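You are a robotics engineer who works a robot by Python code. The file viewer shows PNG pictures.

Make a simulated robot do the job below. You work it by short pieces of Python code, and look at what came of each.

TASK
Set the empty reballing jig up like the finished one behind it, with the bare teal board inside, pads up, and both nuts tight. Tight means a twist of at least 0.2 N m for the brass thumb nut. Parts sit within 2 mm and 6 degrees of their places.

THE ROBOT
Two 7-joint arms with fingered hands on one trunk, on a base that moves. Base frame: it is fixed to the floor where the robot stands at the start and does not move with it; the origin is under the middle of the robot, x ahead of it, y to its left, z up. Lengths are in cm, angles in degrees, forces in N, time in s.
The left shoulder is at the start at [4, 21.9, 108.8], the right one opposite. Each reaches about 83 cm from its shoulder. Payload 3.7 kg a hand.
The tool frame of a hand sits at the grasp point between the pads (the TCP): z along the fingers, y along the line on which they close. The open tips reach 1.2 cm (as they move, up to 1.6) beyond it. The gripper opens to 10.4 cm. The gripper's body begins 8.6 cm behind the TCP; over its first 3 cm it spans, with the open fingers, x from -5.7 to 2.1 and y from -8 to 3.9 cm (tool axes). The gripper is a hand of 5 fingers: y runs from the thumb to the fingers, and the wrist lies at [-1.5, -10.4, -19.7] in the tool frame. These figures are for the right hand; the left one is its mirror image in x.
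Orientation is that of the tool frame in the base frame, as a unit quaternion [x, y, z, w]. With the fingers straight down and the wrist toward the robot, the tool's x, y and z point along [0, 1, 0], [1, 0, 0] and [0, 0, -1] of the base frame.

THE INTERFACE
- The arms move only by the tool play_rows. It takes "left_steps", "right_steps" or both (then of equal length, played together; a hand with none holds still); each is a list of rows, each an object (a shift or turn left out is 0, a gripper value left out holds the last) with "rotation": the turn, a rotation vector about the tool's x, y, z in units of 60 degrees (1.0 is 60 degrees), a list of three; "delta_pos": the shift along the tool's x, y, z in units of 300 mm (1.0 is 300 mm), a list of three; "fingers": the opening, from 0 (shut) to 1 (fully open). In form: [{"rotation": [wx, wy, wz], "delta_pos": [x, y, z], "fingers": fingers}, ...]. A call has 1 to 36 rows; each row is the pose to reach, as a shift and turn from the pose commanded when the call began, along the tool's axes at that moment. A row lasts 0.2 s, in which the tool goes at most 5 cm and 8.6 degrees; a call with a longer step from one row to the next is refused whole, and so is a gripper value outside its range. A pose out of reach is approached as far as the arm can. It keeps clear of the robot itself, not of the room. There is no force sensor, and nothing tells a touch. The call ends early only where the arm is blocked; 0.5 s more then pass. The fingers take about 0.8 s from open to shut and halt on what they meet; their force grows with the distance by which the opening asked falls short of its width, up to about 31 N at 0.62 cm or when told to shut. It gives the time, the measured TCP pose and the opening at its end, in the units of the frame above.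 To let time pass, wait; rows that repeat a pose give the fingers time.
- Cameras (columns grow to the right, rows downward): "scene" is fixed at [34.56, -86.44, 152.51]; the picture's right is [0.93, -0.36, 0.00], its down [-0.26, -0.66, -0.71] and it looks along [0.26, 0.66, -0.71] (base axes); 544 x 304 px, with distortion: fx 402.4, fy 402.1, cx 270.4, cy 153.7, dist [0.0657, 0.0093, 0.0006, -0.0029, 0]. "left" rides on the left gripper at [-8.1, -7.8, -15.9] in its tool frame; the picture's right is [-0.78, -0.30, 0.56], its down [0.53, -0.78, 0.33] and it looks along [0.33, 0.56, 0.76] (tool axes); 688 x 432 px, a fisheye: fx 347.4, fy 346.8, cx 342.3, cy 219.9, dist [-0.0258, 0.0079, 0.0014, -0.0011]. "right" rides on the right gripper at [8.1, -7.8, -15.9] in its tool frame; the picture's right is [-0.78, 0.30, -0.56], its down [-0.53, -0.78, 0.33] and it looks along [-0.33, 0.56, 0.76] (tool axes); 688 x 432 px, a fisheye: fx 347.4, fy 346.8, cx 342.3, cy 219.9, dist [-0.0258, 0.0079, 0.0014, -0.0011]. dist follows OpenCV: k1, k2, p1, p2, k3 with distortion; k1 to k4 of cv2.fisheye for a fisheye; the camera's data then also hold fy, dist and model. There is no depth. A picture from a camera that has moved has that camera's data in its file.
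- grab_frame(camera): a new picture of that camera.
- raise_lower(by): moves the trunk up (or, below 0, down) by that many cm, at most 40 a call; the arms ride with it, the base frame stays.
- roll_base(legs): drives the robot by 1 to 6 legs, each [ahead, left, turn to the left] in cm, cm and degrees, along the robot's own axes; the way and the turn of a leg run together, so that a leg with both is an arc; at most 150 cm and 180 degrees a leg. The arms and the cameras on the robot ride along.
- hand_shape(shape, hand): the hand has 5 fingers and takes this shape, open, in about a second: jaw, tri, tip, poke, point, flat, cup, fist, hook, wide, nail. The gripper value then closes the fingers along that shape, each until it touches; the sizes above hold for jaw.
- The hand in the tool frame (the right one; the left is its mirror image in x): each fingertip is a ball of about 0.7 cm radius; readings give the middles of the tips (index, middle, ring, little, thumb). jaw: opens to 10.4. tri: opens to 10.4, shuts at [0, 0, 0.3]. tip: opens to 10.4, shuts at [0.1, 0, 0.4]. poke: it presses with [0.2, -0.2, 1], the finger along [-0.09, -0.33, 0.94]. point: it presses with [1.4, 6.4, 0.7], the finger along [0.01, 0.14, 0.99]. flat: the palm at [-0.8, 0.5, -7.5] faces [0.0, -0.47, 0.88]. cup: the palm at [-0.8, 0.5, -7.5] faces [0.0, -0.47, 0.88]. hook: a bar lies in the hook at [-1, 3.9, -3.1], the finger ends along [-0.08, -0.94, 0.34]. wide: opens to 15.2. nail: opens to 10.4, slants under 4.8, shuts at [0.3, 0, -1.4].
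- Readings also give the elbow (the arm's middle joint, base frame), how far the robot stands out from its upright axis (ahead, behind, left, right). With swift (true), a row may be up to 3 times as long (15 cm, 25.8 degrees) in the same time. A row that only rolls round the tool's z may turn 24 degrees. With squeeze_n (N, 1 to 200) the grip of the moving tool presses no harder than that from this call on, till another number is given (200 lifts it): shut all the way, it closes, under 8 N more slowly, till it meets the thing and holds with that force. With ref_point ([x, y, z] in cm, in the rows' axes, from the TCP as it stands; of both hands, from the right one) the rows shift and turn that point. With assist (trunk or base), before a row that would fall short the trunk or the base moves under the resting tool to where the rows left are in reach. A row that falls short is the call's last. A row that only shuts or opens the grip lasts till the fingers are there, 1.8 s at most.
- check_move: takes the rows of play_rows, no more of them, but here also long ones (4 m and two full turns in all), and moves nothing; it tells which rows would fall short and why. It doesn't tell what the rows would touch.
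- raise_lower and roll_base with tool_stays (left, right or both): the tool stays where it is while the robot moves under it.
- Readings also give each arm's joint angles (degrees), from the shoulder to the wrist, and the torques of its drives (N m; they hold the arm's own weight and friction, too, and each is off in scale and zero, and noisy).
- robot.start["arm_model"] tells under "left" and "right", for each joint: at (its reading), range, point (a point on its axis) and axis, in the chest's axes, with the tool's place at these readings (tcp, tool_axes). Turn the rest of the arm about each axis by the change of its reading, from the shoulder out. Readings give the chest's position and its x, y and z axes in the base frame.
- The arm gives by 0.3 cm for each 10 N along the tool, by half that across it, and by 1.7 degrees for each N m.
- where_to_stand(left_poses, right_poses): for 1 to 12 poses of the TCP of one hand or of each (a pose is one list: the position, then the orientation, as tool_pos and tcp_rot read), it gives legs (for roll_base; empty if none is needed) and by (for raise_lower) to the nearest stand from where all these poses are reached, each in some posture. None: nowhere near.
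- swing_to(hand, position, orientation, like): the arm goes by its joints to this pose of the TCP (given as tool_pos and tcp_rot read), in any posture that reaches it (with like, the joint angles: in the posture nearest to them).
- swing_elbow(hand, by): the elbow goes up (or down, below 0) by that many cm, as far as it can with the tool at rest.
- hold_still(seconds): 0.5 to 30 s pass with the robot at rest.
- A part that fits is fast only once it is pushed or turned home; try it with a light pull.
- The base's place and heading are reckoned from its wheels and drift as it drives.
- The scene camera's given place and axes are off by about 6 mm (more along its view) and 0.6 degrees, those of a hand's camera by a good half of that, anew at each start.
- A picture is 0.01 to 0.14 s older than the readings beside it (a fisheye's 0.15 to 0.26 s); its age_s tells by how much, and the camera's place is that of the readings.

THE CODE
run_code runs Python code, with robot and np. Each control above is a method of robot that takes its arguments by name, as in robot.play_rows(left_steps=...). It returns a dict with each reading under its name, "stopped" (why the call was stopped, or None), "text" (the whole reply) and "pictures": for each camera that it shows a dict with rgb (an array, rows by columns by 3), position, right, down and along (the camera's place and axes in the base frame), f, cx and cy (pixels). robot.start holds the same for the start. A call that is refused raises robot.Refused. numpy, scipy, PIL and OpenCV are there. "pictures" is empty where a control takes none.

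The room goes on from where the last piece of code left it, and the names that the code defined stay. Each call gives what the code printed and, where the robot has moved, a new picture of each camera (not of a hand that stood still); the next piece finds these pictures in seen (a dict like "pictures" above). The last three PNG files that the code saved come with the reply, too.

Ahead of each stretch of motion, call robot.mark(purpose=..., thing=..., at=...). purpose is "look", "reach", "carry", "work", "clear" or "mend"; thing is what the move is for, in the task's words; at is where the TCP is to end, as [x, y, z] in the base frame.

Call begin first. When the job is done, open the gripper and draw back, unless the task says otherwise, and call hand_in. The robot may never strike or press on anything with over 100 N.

Request:
begin()

```text
The code runs in /workdir/runs/start0.
time: 0.0
left_tool_pos: [35.56, -6.0, 108.99]
left_tcp_rot: [0.706, 0.708, 0.0, 0.0]
left_width: 10.36
left_shape: jaw
left_fingertips: [[-0.62, 5.81, 0.31], [1.05, 5.79, 0.43], [2.8, 5.97, 0.01], [4.27, 5.69, -1.89], [0.04, -5.92, 0.2]]
left_joint angles: [131.5, 9.1, -88.0, 108.1, 95.0, -91.1, 99.2]
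left_joint torques: [9.98, 3.51, 5.68, -4.35, -0.78, -0.06, 0.08]
left_elbow: [27.62, 24.98, 129.56]
right_tool_pos: [32.86, -36.52, 108.7]
right_tcp_rot: [0.707, 0.707, -0.001, -0.002]
right_width: 10.37
right_shape: jaw
right_fingertips: [[0.62, 5.8, 0.34], [-1.1, 5.95, 0.45], [-2.78, 5.91, 0.02], [-4.37, 5.68, -1.91], [-0.06, -5.89, 0.09]]
right_joint angles: [38.9, 110.1, -4.0, 125.9, 105.5, -77.0, 33.0]
right_joint torques: [3.03, 8.09, 5.31, -3.25, -0.43, 0.65, -0.03]
right_elbow: [-0.95, -51.87, 118.43]
trunk travel left (down, up): [-32.5, 14.6]
robot x, y, heading: [-0.27, 0.14, -0.1]
stands out: [43.2, 38.7, 30.2, 59.6]
chest position: [0.02, -0.17, 108.71]
chest axes: [[1.0, 0.0, -0.0003], [0.0, 1.0, 0.002], [0.0003, -0.002, 1.0]]
at 0 s; pictures: scene, right, left
```

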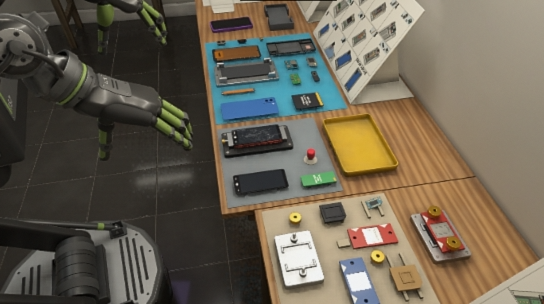

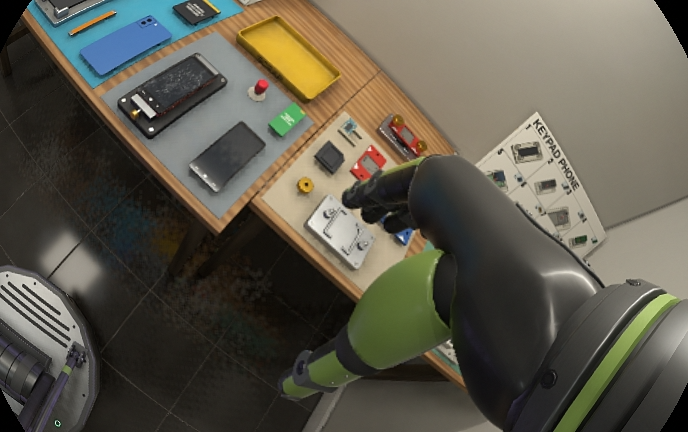

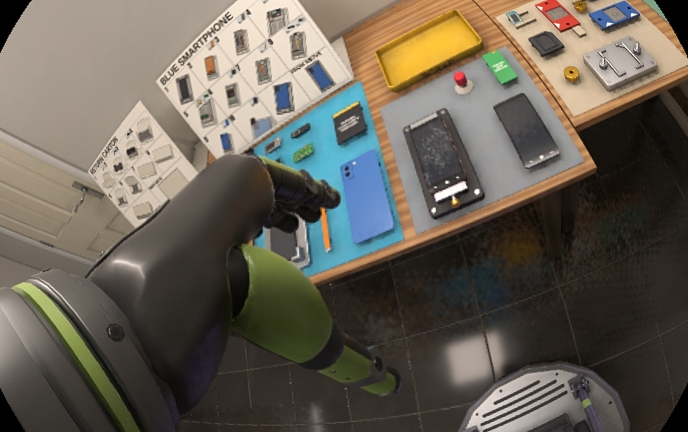

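```python
import numpy as np, cv2, json
from PIL import Image
S=robot.start
print(S.keys())
print(S['text'])
for k,v in S['pictures'].items():
    print(k,{a:(b if a!='rgb' else b.shape) for a,b in v.items()})
print(S['arm_model'])
def crop(p,x0,y0,x1,y1,s,name):
    im=Image.fromarray(p['rgb'][y0:y1,x0:x1]).resize(((x1-x0)*s,(y1-y0)*s),Image.BICUBIC); im.save(name)
crop(S['pictures']['scene'],255,180,495,304,5,'a.png')
crop(S['pictures']['right'],250,90,460,290,5,'b.png')
crop(S['pictures']['left'],490,0,688,120,6,'c.png')
```

```text
dict_keys(['stopped', 'text', 'time', 'left_tool_pos', 'left_tcp_rot', 'left_width', 'left_shape', 'left_fingertips', 'left_joint angles', 'left_joint torques', 'left_elbow', 'right_tool_pos', 'right_tcp_rot', 'right_width', 'right_shape', 'right_fingertips', 'right_joint angles', 'right_joint torques', 'right_elbow', 'trunk travel left (down, up)', 'robot x, y, heading', 'stands out', 'chest position', 'chest axes', 'pictures', 'arm_model'])
time: 0.0
left_tool_pos: [35.56, -6.0, 108.99]
left_tcp_rot: [0.706, 0.708, 0.0, 0.0]
left_width: 10.36
left_shape: jaw
left_fingertips: [[-0.62, 5.81, 0.31], [1.05, 5.79, 0.43], [2.8, 5.97, 0.01], [4.27, 5.69, -1.89], [0.04, -5.92, 0.2]]
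left_joint angles: [131.5, 9.1, -88.0, 108.1, 95.0, -91.1, 99.2]
left_joint torques: [9.98, 3.51, 5.68, -4.35, -0.78, -0.06, 0.08]
left_elbow: [27.62, 24.98, 129.56]
right_tool_pos: [32.86, -36.52, 108.7]
right_tcp_rot: [0.707, 0.707, -0.001, -0.002]
right_width: 10.37
right_shape: jaw
right_fingertips: [[0.62, 5.8, 0.34], [-1.1, 5.95, 0.45], [-2.78, 5.91, 0.02], [-4.37, 5.68, -1.91], [-0.06, -5.89, 0.09]]
right_joint angles: [38.9, 110.1, -4.0, 125.9, 105.5, -77.0, 33.0]
right_joint torques: [3.03, 8.09, 5.31, -3.25, -0.43, 0.65, -0.03]
right_elbow: [-0.95, -51.87, 118.43]
trunk travel left (down, up): [-32.5, 14.6]
robot x, y, heading: [-0.27, 0.14, -0.1]
stands out: [43.2, 38.7, 30.2, 59.6]
chest position: [0.02, -0.17, 108.71]
chest axes: [[1.0, 0.0, -0.0003], [0.0, 1.0, 0.002], [0.0003, -0.002, 1.0]]
scene {'position': array([ 34.56, -86.44, 152.51]), 'right': array([ 0.9314, -0.3639,  0.    ]), 'down': array([-0.2576, -0.6593, -0.7064]), 'along': array([ 0.257 ,  0.6579, -0.7078]), 'f': 402.4, 'cx': 270.4, 'cy': 153.7, 'fy': 402.1, 'dist': array([ 0.0657,  0.0093,  0.0006, -0.0029,  0.    ]), 'model': 'radial', 'age_s': 0.103, 'rgb': (304, 544, 3)}
right {'position': array([ 24.99, -28.4 , 124.44]), 'right': array([ 0.2982, -0.7767,  0.5548]), 'down': array([-0.7777, -0.5347, -0.3306]), 'along': array([ 0.5535, -0.3328, -0.7635]), 'f': 347.4, 'cx': 342.3, 'cy': 219.9, 'fy': 346.8, 'dist': array([-0.0258,  0.0079,  0.0014, -0.0011]), 'model': 'fisheye', 'age_s': 0.176, 'rgb': (432, 688, 3)}
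left {'position': array([ 27.67, -14.15, 124.91]), 'right': array([-0.2941, -0.7773, -0.5562]), 'down': array([-0.7776,  0.533 , -0.3336]), 'along': array([ 0.5557,  0.3345, -0.7611]), 'f': 347.4, 'cx': 342.3, 'cy': 219.9, 'fy': 346.8, 'dist': array([-0.0258,  0.0079,  0.0014, -0.0011]), 'model': 'fisheye', 'age_s': 0.184, 'rgb': (432, 688, 3)}
{'left': {'at': [131.47, 9.15, -88.04, 108.08, 95.02, -91.1, 99.24], 'range': [[-66.0, 170.0], [-23.0, 147.0], [-147.0, 147.0], [2.0, 144.0], [-164.0, 164.0], [-115.0, 115.0], [-172.0, 172.0]], 'point': [[3.97, 15.28, 0.03], [3.97, 22.13, 0.02], [11.01, 23.66, 6.24], [27.63, 25.24, 21.02], [27.8, 15.68, 21.62], [25.05, -3.98, 20.1], [28.36, -3.99, 15.71]], 'axis': [[0.0, -1.0, 0.002], [-0.6624, 0.0015, 0.7491], [-0.7396, -0.1603, -0.6537], [0.6661, -0.0352, -0.745], [0.1379, 0.9875, 0.0766], [-0.7885, 0.1563, -0.5948], [-0.6019, 0.0027, 0.7986]], 'slides': [False, False, False, False, False, False, False], 'tcp': [35.5, -5.55, 0.38], 'tool_axes': [[-0.0018, 1.0, -0.0047], [1.0, 0.0018, 0.0001], [0.0001, -0.0047, -1.0]]}, 'right': {'at': [38.88, 110.1, -3.97, 125.86, 105.48, -77.04, 33.01], 'range': [[-66.0, 170.0], [-23.0, 147.0], [-147.0, 147.0], [2.0, 144.0], [-164.0, 164.0], [-115.0, 115.0], [-172.0, 172.0]], 'point': [[3.97, -14.84, 0.09], [3.97, -21.7, 0.1], [1.92, -30.63, 2.67], [-1.24, -51.51, 9.8], [6.76, -48.08, 13.8], [22.46, -37.5, 19.96], [25.76, -37.51, 15.55]], 'axis': [[0.0, -1.0, 0.002], [-0.7783, -0.0013, -0.6279], [-0.2158, -0.9386, 0.2694], [-0.5344, 0.3444, 0.7719], [0.7887, 0.5315, 0.3089], [0.4355, -0.8377, 0.3295], [0.5998, -0.0029, -0.8002]], 'slides': [False, False, False, False, False, False, False], 'tcp': [32.86, -36.07, 0.2], 'tool_axes': [[0.0005, 1.0, -0.0033], [1.0, -0.0005, -0.0026], [-0.0026, -0.0033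, -1.0]]}}
at 0 s; pictures: a.png, b.png, c.png
```

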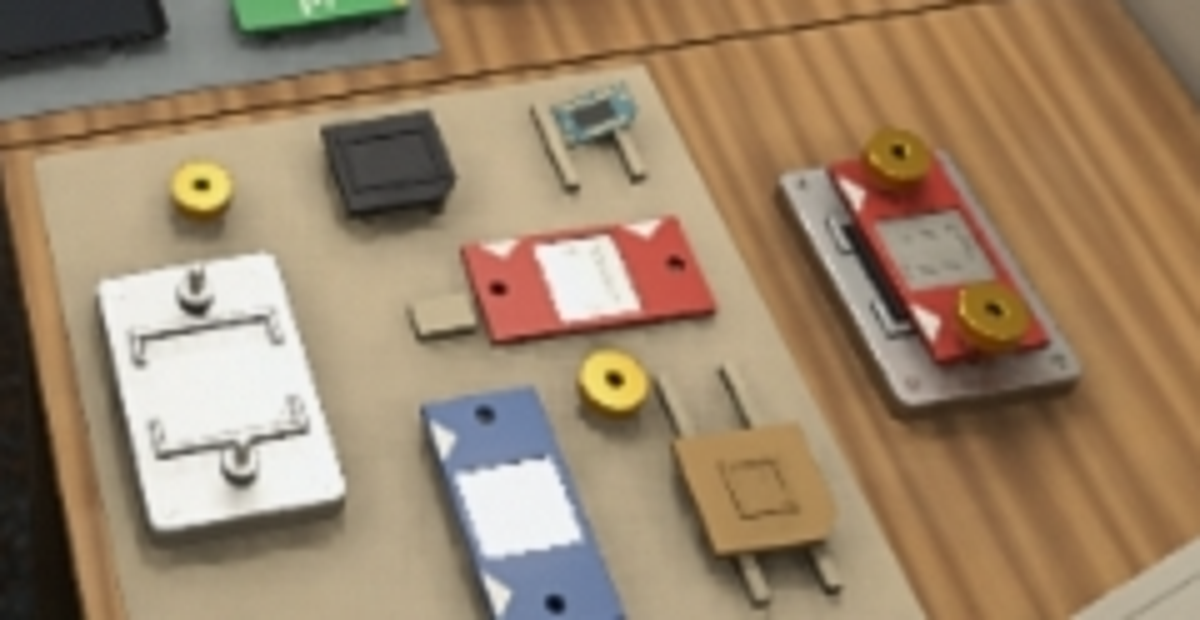

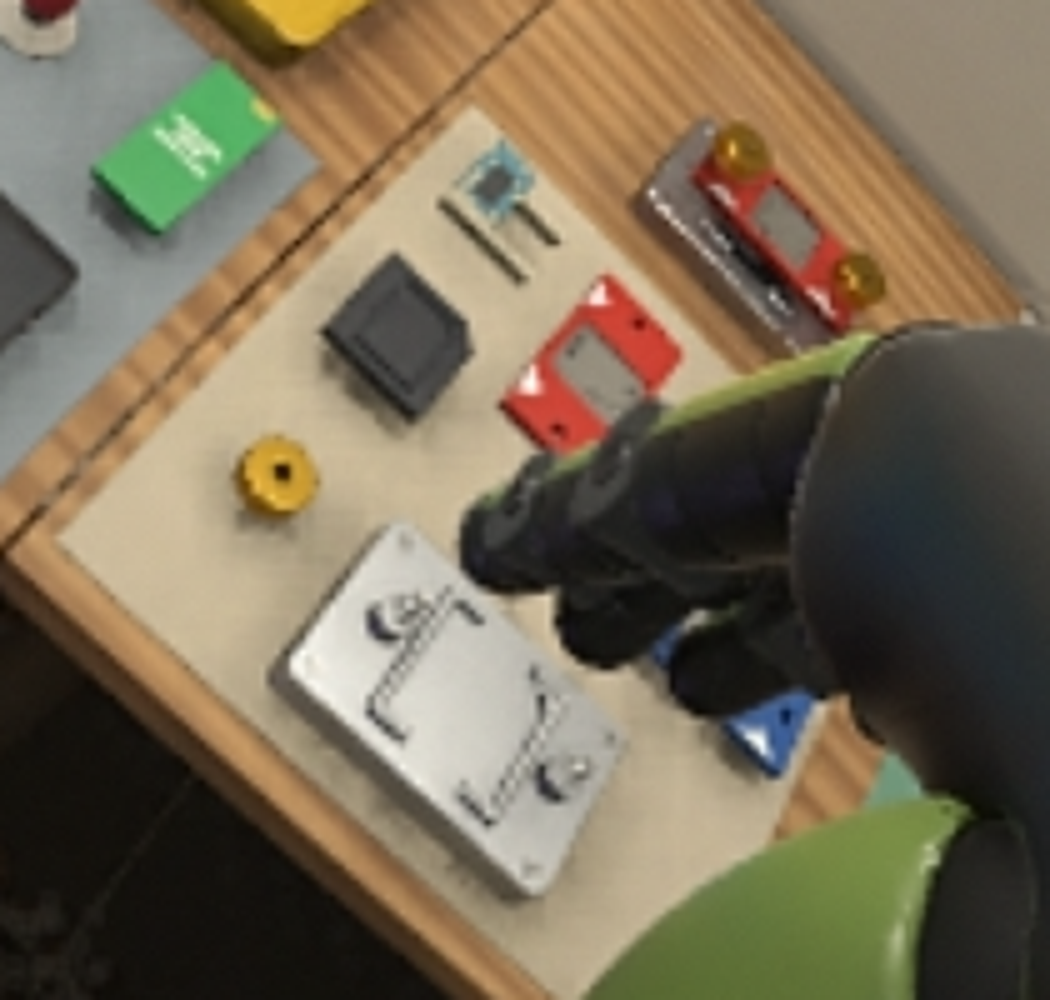

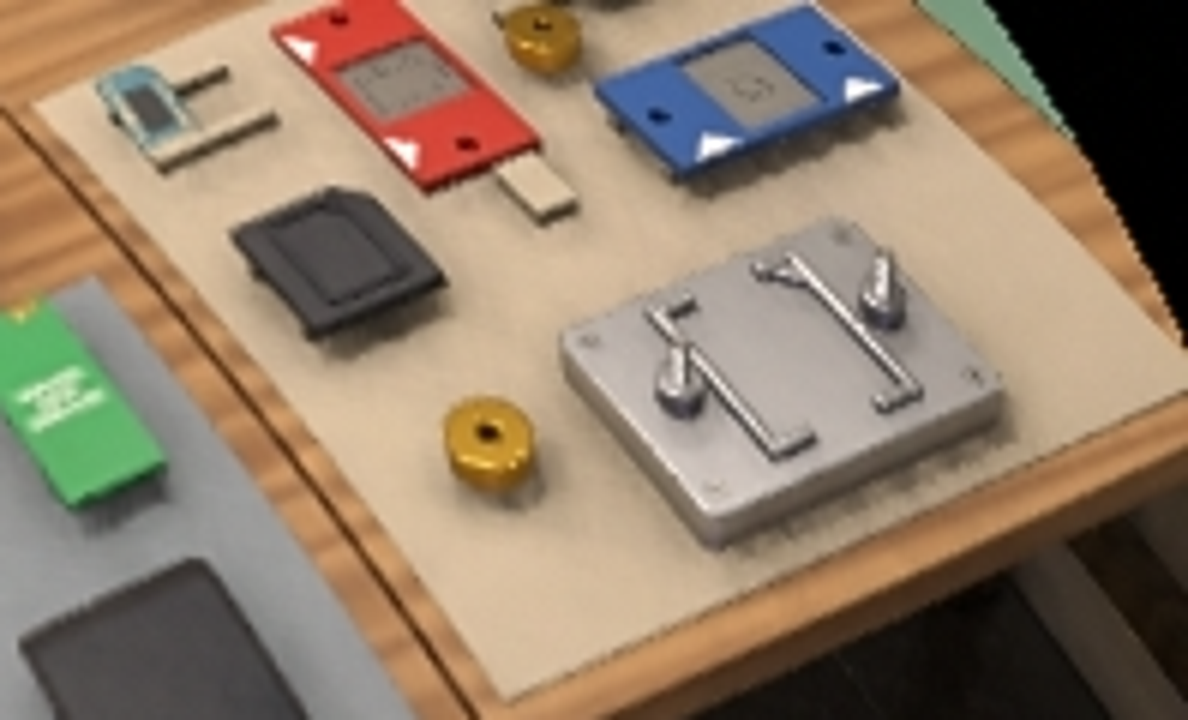

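```python
from scipy.spatial.transform import Rotation as Rot
from scipy.optimize import least_squares
def Kof(p): return np.array([[p['f'],0,p['cx']],[0,p['fy'],p['cy']],[0,0,1.]])
def Rof(p):
    M=np.array([p['right'],p['down'],p['along']],float).T
    u,s,vt=np.linalg.svd(M); return u@vt
def ray(p,uv):
    uv=np.array(uv,float).reshape(-1,1,2)
    if p['model']=='fisheye': n=cv2.fisheye.undistortPoints(uv,Kof(p),np.array(p['dist'],float))
    else: n=cv2.undistortPoints(uv,Kof(p),np.array(p['dist'],float))
    n=n.reshape(-1,2); d=np.c_[n,np.ones(len(n))]@Rof(p).T
    return d/np.linalg.norm(d,axis=1,keepdims=True)
def proj(p,X):
    X=np.array(X,float).reshape(-1,3); c=(X-p['position'])@Rof(p)
    if p['model']=='fisheye':
        r=np.hypot(c[:,0],c[:,1]); th=np.arctan2(r,c[:,2]); k=p['dist']
        td=th*(1+k[0]*th**2+k[1]*th**4+k[2]*th**6+k[3]*th**8); s=td/np.maximum(r,1e-9)
        return np.c_[p['f']*c[:,0]*s+p['cx'],p['fy']*c[:,1]*s+p['cy']]
    u,_=cv2.projectPoints(c,np.zeros(3),np.zeros(3),Kof(p),np.array(p['dist'],float)); return u.reshape(-1,2)
def onz(p,uv,z):
    d=ray(p,uv); t=(z-p['position'][2])/d[:,2]; return p['position']+d*t[:,None]
def tri(obs):
    A=np.zeros((3,3)); b=np.zeros(3)
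    for p,uv in obs:
        d=ray(p,uv)[0]; M=np.eye(3)-np.outer(d,d); A+=M; b+=M@p['position']
    X=np.linalg.solve(A,b)
    return X,[np.round(proj(p,X)[0]-uv,1) for p,uv in obs]
P0=S['pictures']; sc,r0,l0=P0['scene'],P0['right'],P0['left']
def cs(x,y,x0,y0,s): return np.array([x0+(x+.5)/s-.5,y0+(y+.5)/s-.5])
A=lambda x,y:(sc,cs(x,y,255,180,5)); B=lambda x,y:(r0,cs(x,y,250,90,5)); C=lambda x,y:(l0,cs(x,y,490,0,6))
pts={'nut1':[A(202,185),B(283,471),C(488,432)],
'nut2':[A(614,379),C(542,25)],
'redh1':[A(498,288),B(559,429),C(467,144)],
'redh2':[A(676,263),B(639,322),C(339,19)],
'mat_a':[A(35,158),B(57,541),C(508,700)],
'mat_b':[A(645,65),B(472,106),C(33,104)],
'board':[A(594,114),B(494,181),C(146,106)],
'nest':[A(388,158),B(400,335),C(340,258)],
'fn1':[A(898,151),B(745,145)],
'fn2':[A(994,309),B(864,275)],
'blueh1':[A(484,414),C(658,116)],
'blueh2':[A(555,603),B(788,716),C(833,47)],
'stud1':[A(197,272),C(680,347)],
'stud2':[A(243,447),C(886,255)],
}
np.set_printoptions(precision=2,suppress=True,linewidth=160)
for k,v in pts.items(): print(k,*tri(v))
```

```text
nut1 [ 58.38 -39.75  81.04] [array([-0.7, -0.4]), array([3.1, 1.6]), array([-2.2,  1.6])]
nut2 [ 69.64 -54.66  81.38] [array([-0.5,  0.6]), array([-0.6, -0.5])]
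redh1 [ 68.03 -48.6   80.26] [array([-0.8, -0.1]), array([2.5, 1.3]), array([-2. ,  1.1])]
redh2 [ 75.59 -50.24  80.3 ] [array([-0.8,  0. ]), array([2.4, 1.3]), array([-2.,  1.])]
mat_a [ 52.44 -34.74  79.59] [array([-0.9, -0.3]), array([3.5, 1.5]), array([-2.5,  1.6])]
mat_b [ 80.69 -40.14  79.64] [array([-0.9,  0.1]), array([2.6, 1.2]), array([-2.1,  1.1])]
board [ 76.62 -42.18  80.48] [array([-0.6, -0.4]), array([2.6, 1.7]), array([-2. ,  1.3])]
nest [ 66.49 -41.38  80.88] [array([-1.1,  0.1]), array([3. , 1.4]), array([-2.6,  1.1])]
fn1 [ 86.   -50.26  83.14] [array([-0.,  0.]), array([ 0., -0.])]
fn2 [ 84.54 -57.99  83.11] [array([-0.2,  0.3]), array([ 0.1, -0.3])]
blueh1 [ 64.16 -54.1   81.25] [array([-0.4,  0.5]), array([-0.5, -0.5])]
blueh2 [ 62.88 -61.45  80.88] [array([-0.9,  0.1]), array([2.3, 0.8]), array([-1.7,  1.1])]
stud1 [ 55.68 -45.3   83.35] [array([-0.3,  0.3]), array([-0.5, -0.4])]
stud2 [ 54.24 -52.97  83.38] [array([-0.2,  0.1]), array([-0.2, -0.2])]
at 0 s; pictures: none, as the robot has not moved
```

```python
def gam(p,g,name,s=2):
    im=(255*(p['rgb']/255.)**g).astype(np.uint8)
    Image.fromarray(im).resize((im.shape[1]*s,im.shape[0]*s),Image.BICUBIC).save(name)
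gam(sc,.5,'a.png',3); gam(r0,.5,'b.png'); gam(l0,.5,'c.png')
```

```text
at 0 s; pictures: a.png, b.png, c.png
```

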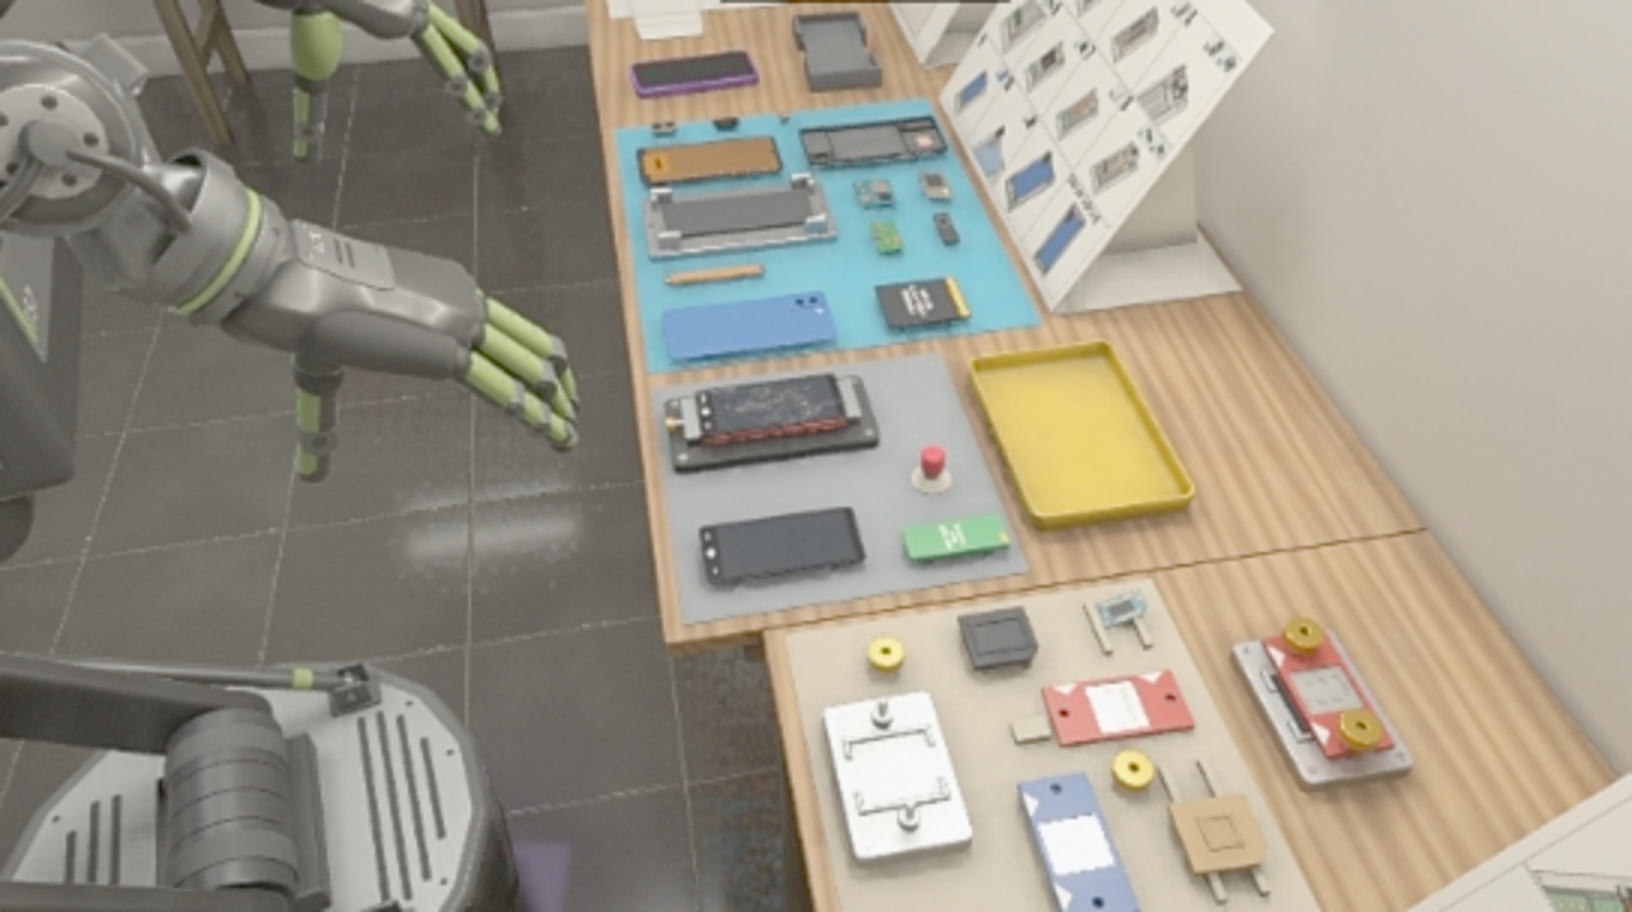

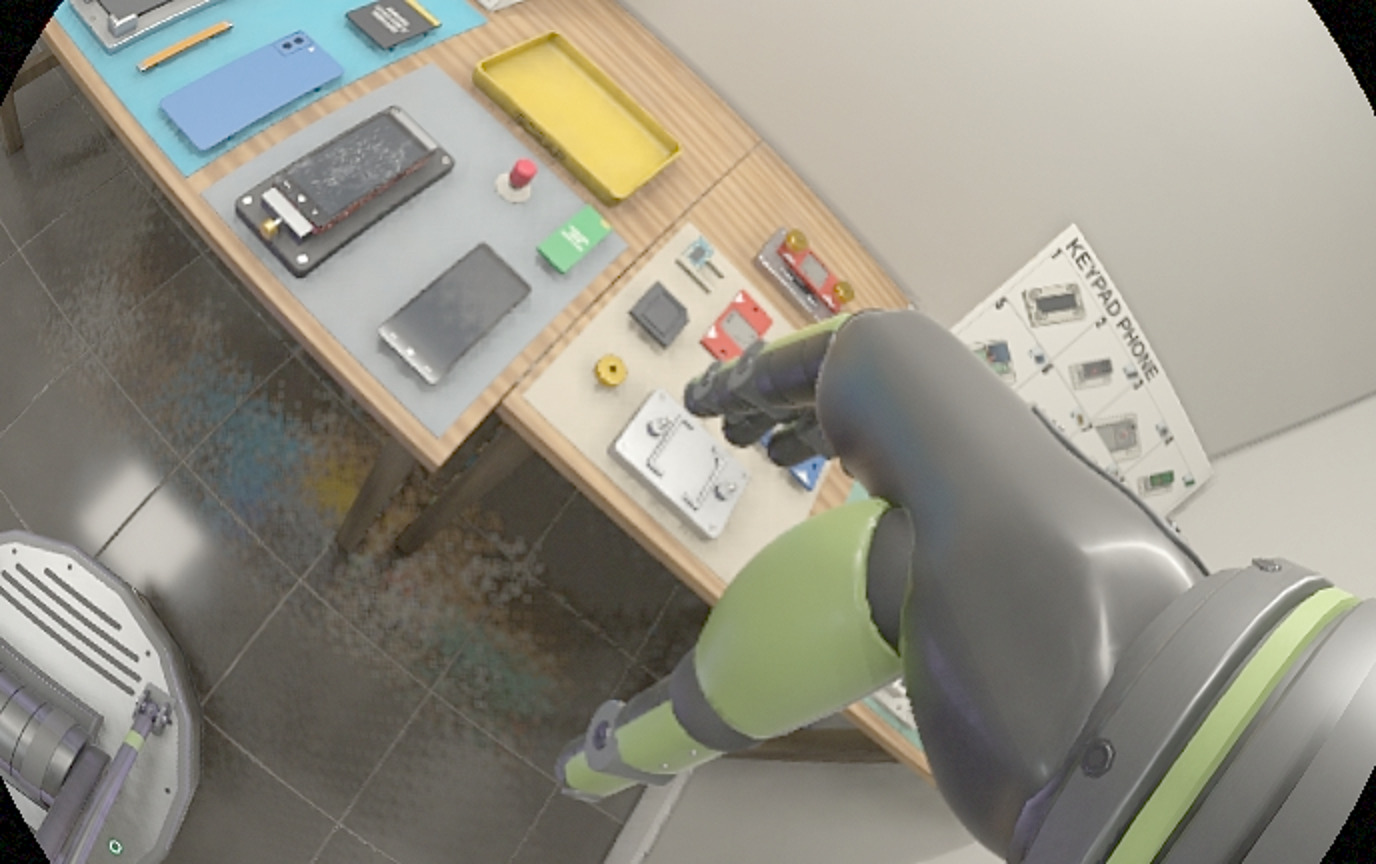

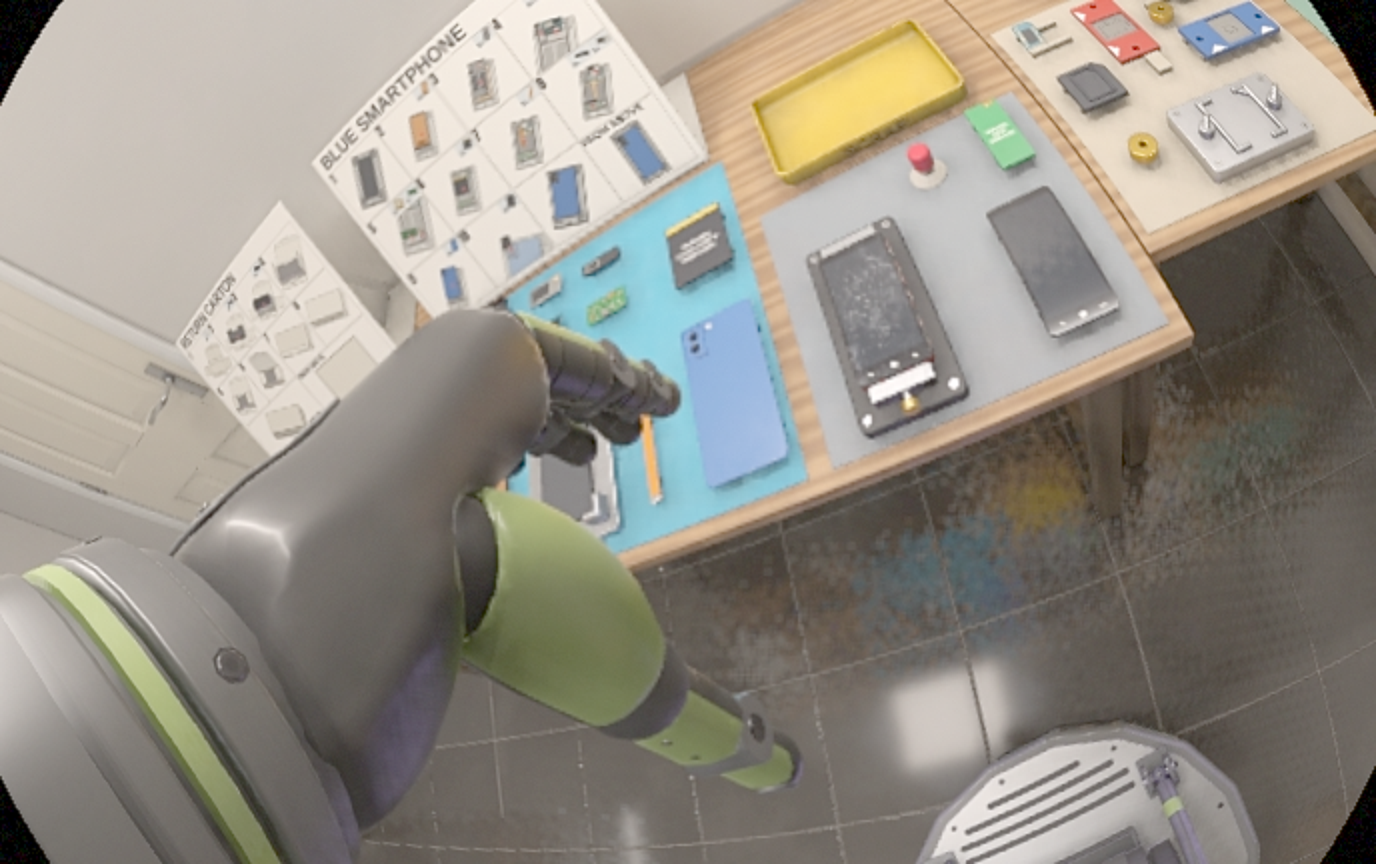

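```python
R2=lambda x,y:(r0,cs(x,y,0,0,2)); L2=lambda x,y:(l0,cs(x,y,0,0,2)); S3=lambda x,y:(sc,cs(x,y,0,0,3))
for n,o in dict(leg1=R2(345,548),leg2=R2(402,550),wall1=R2(610,860),wall2=R2(660,775),leg1L=L2(1110,515),leg2L=L2(1138,462),wallL=L2(1370,260),wallL2=L2(1325,195)).items(): print(n,onz(*o,0))
for n,o in dict(cor=R2(435,465),cor2=R2(500,405),e=R2(920,750),back=R2(760,142),back2=R2(915,300)).items(): print(n,onz(*o,79.5))
print('base front',tri([R2(152,705),L2(1158,770),S3(352,685)]))
for o in [R2(20,533),R2(100,560),R2(165,630),R2(200,710),R2(195,790)]: print(onz(*o,25))
for z in (90,100,105,110): print(z,onz(*R2(1073,225),z),onz(*R2(1213,470),z))
print(onz(*S3(1410,910),80),onz(*S3(1630,775),90),onz(*S3(1630,775),100))
```

```text
leg1 [[ 53.67 -28.84   0.  ]]
leg2 [[ 59.03 -38.19   0.  ]]
wall1 [[ 21.42 -99.78   0.  ]]
wall2 [[  42.02 -104.15    0.  ]]
leg1L [[ 53.55 -30.05   0.  ]]
leg2L [[ 58.73 -39.78   0.  ]]
wallL [[  61.11 -109.87    0.  ]]
wallL2 [[  78.22 -113.64   -0.  ]]
cor [[ 43.76 -31.11  79.5 ]]
cor2 [[ 50.64 -33.02  79.5 ]]
e [[ 42.19 -84.66  79.5 ]]
back [[103.05 -42.83  79.5 ]]
back2 [[ 99.28 -72.59  79.5 ]]
base front (array([ 19.28, -17.73,  66.26]), [array([-11.6, -14.3]), array([11.4, -6.9]), array([-3.4,  3.7])])
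[[21.88 14.3  25.  ]]
[[26.28  1.35 25.  ]]
[[ 23.7  -11.81  25.  ]]
[[ 16.88 -21.04  25.  ]]
[[  6.46 -24.81  25.  ]]
90 [[ 153.02 -108.65   90.  ]] [[ 137.97 -185.83   90.  ]]
100 [[115.84 -85.35 100.  ]] [[ 105.16 -140.12  100.  ]]
105 [[ 97.26 -73.7  105.  ]] [[  88.76 -117.27  105.  ]]
110 [[ 78.67 -62.05 110.  ]] [[ 72.36 -94.41 110.  ]]
[[ 80.85 -68.22  80.  ]] [[ 91.43 -68.59  90.  ]] [[ 82.33 -71.45 100.  ]]
at 0 s; pictures: none, as the robot has not moved
```

```python
AM=S['arm_model']
def fk(hand,q):
    m=AM[hand]; R=np.eye(3); t=np.zeros(3); pts=[]; axs=[]
    for i in range(7):
        a=np.array(m['axis'][i]); a=a/np.linalg.norm(a); p=np.array(m['point'][i])
        pts.append(R@p+t); axs.append(R@a)
        Ri=Rot.from_rotvec(a*np.radians(q[i]-m['at'][i])).as_matrix()
        t=t+R@(p-Ri@p); R=R@Ri
    return R@np.array(m['tcp'])+t, R@np.array(m['tool_axes']).T, np.array(pts), np.array(axs)
R0=np.array([[0,1,0],[1,0,0],[0,0,-1.]]).T
def Rz(d): return Rot.from_euler('z',d,degrees=True).as_matrix()
def Rdown(yaw): return Rz(yaw)@R0
def ik(hand,pos,R,q0,margin=4):
    rg=np.array(AM[hand]['range']); lo,hi=rg[:,0]+margin,rg[:,1]-margin
    q0=np.clip(q0,lo+.01,hi-.01)
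    def f(q):
        p,Rq,_,_=fk(hand,q); return np.r_[p-pos,20*Rot.from_matrix(Rq@R.T).as_rotvec(),0.001*(q-q0)]
    s=least_squares(f,q0,bounds=(lo,hi),max_nfev=60); return s.x,np.linalg.norm(s.fun[:6])
import time
t0=time.time()
for hand,pos in [('right',[43,-13,-25]),('right',[43,-17,-25]),('right',[40,-9,-25]),('right',[46,-20,-25]),('right',[63,-3,-28]),('left',[63,-3,-28]),('left',[43,-13,-25])]:
    out={}
    q=np.array(AM[hand]['at']); q,e=ik(hand,np.array(pos),Rdown(0),q); qq=q.copy(); print(hand,pos,q.round(0),round(e,2))
    lim=[]
    for sg in (1,-1):
        q=qq.copy(); y=0
        while abs(y)<200:
            q2,e=ik(hand,np.array(pos),Rdown(y+sg*10),q)
            if e>0.2: break
            y+=sg*10; q=q2
        lim.append((y,q.round(0)))
    print('   ',lim)
print(time.time()-t0)
```

```text
right [43, -13, -25] [  48.   39.  -54.  129.   31. -100.   64.] 0.0
    [(200, array([  89.,   20.,  -98.,   76.,  113., -111., -142.])), (-80, array([  95.,   20., -105.,  104.,   80., -111.,  162.]))]
right [43, -17, -25] [ 44.  46. -49. 130.  34. -96.  60.] 0.0
    [(200, array([  90.,   26., -100.,   79.,  112., -111., -145.])), (-90, array([  95.,   26., -107.,  104.,   83., -111.,  167.]))]
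right [40, -9, -25] [  49.   32.  -60.  132.   28. -108.   71.] 0.0
    [(200, array([  85.,   17.,  -93.,   81.,  113., -111., -132.])), (-70, array([  95.,   15., -105.,  110.,   79., -111.,  163.]))]
right [46, -20, -25] [-56. 137.  35. 124.  48. -48. 100.] 0.0
    [(100, array([-62., 141.,  34.,  89., -17.,  52.,  82.])), (-20, array([-59., 143.,  40., 124.,  54., -63., 117.]))]
right [63, -3, -28] [ 65.  11. -63.  70.  30. -77.  51.] 0.0
    [(80, array([ 73.,   4., -51.,  31.,  82., -74., -64.])), (-60, array([ 72., -14., -60.,  33.,  15., -98.,  97.]))]
left [63, -3, -28] [  93.    1. -114.   61.   67.  -55.   75.] 0.0
    [(40, array([  88.,  -16., -114.,   36.,   70.,  -78.,   98.])), (-80, array([ 81.,  -7., -81.,  14., 112., -67., -68.]))]
left [43, -13, -25] [ 104.   -9. -113.   94.   65.  -75.  111.] 0.0
    [(40, array([  94.,  -19., -104.,   75.,   71., -102.,  133.])), (-160, array([  84.,  -18.,  -91.,   33.,  121.,  -98., -108.]))]
19.34737253189087
at 0 s; pictures: none, as the robot has not moved
```

```python
robot.mark(purpose="reach",thing="reballing jig parts",at=[40.5,-70,108.7])
r=robot.roll_base(legs=[[15.5,-27.5,-10.6]])
print(r['text'])
```

```text
time: 2.6
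left_tool_pos: [46.91, -41.56, 108.9]
left_tcp_rot: [0.769, 0.639, 0.0, -0.001]
left_width: 10.36
left_shape: jaw
left_fingertips: [[-0.62, 5.81, 0.31], [1.05, 5.79, 0.43], [2.8, 5.97, 0.01], [4.27, 5.69, -1.89], [0.04, -5.92, 0.2]]
left_joint angles: [131.5, 9.0, -88.1, 108.0, 95.1, -91.2, 99.2]
left_joint torques: [9.76, 4.09, 6.19, -4.05, -0.79, 0.0, 0.06]
left_elbow: [44.56, -9.65, 129.73]
right_tool_pos: [38.85, -71.03, 108.68]
right_tcp_rot: [0.769, 0.639, -0.001, -0.002]
right_width: 10.37
right_shape: jaw
right_fingertips: [[0.62, 5.8, 0.34], [-1.1, 5.95, 0.45], [-2.78, 5.91, 0.02], [-4.37, 5.68, -1.91], [-0.06, -5.89, 0.09]]
right_joint angles: [39.0, 110.0, -4.1, 125.8, 105.5, -77.1, 33.0]
right_joint torques: [2.59, 8.73, 5.55, -2.85, -0.31, 0.66, 0.02]
right_elbow: [2.39, -79.74, 118.59]
trunk travel left (down, up): [-32.5, 14.6]
robot x, y, heading: [13.09, -28.85, -10.5]
stands out: [43.2, 38.7, 30.1, 59.7]
chest position: [13.08, -29.3, 108.64]
chest axes: [[0.9831, -0.1831, -0.0006], [0.1831, 0.9831, 0.0029], [0.0001, -0.003, 1.0]]
at 3 s; pictures: scene, right, left
```

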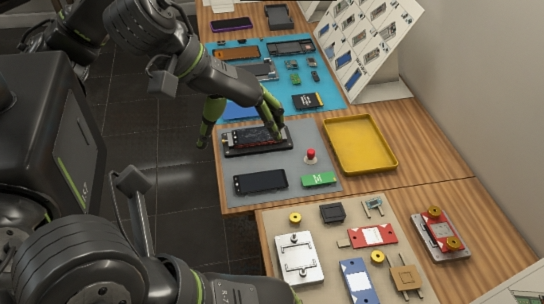

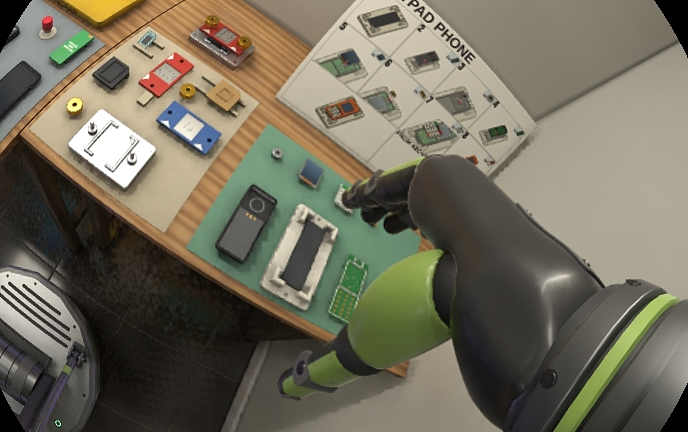

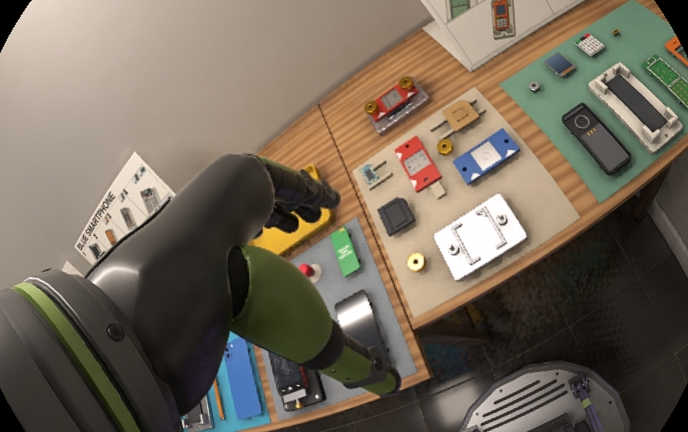

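```python
l1,r1=seen['left'],seen['right']; ST1=r
def crop(p,x0,y0,x1,y1,s,name,g=1.0):
    im=p['rgb'][y0:y1,x0:x1]
    if g!=1: im=(255*(im/255.)**g).astype(np.uint8)
    Image.fromarray(im).resize(((x1-x0)*s,(y1-y0)*s),Image.LANCZOS).save(name)
crop(l1,345,65,535,290,6,'a.png')
crop(r1,55,5,265,200,6,'b.png')
crop(l1,350,70,440,200,10,'c.png')
```

```text
at 3 s; pictures: a.png, b.png, c.png
```

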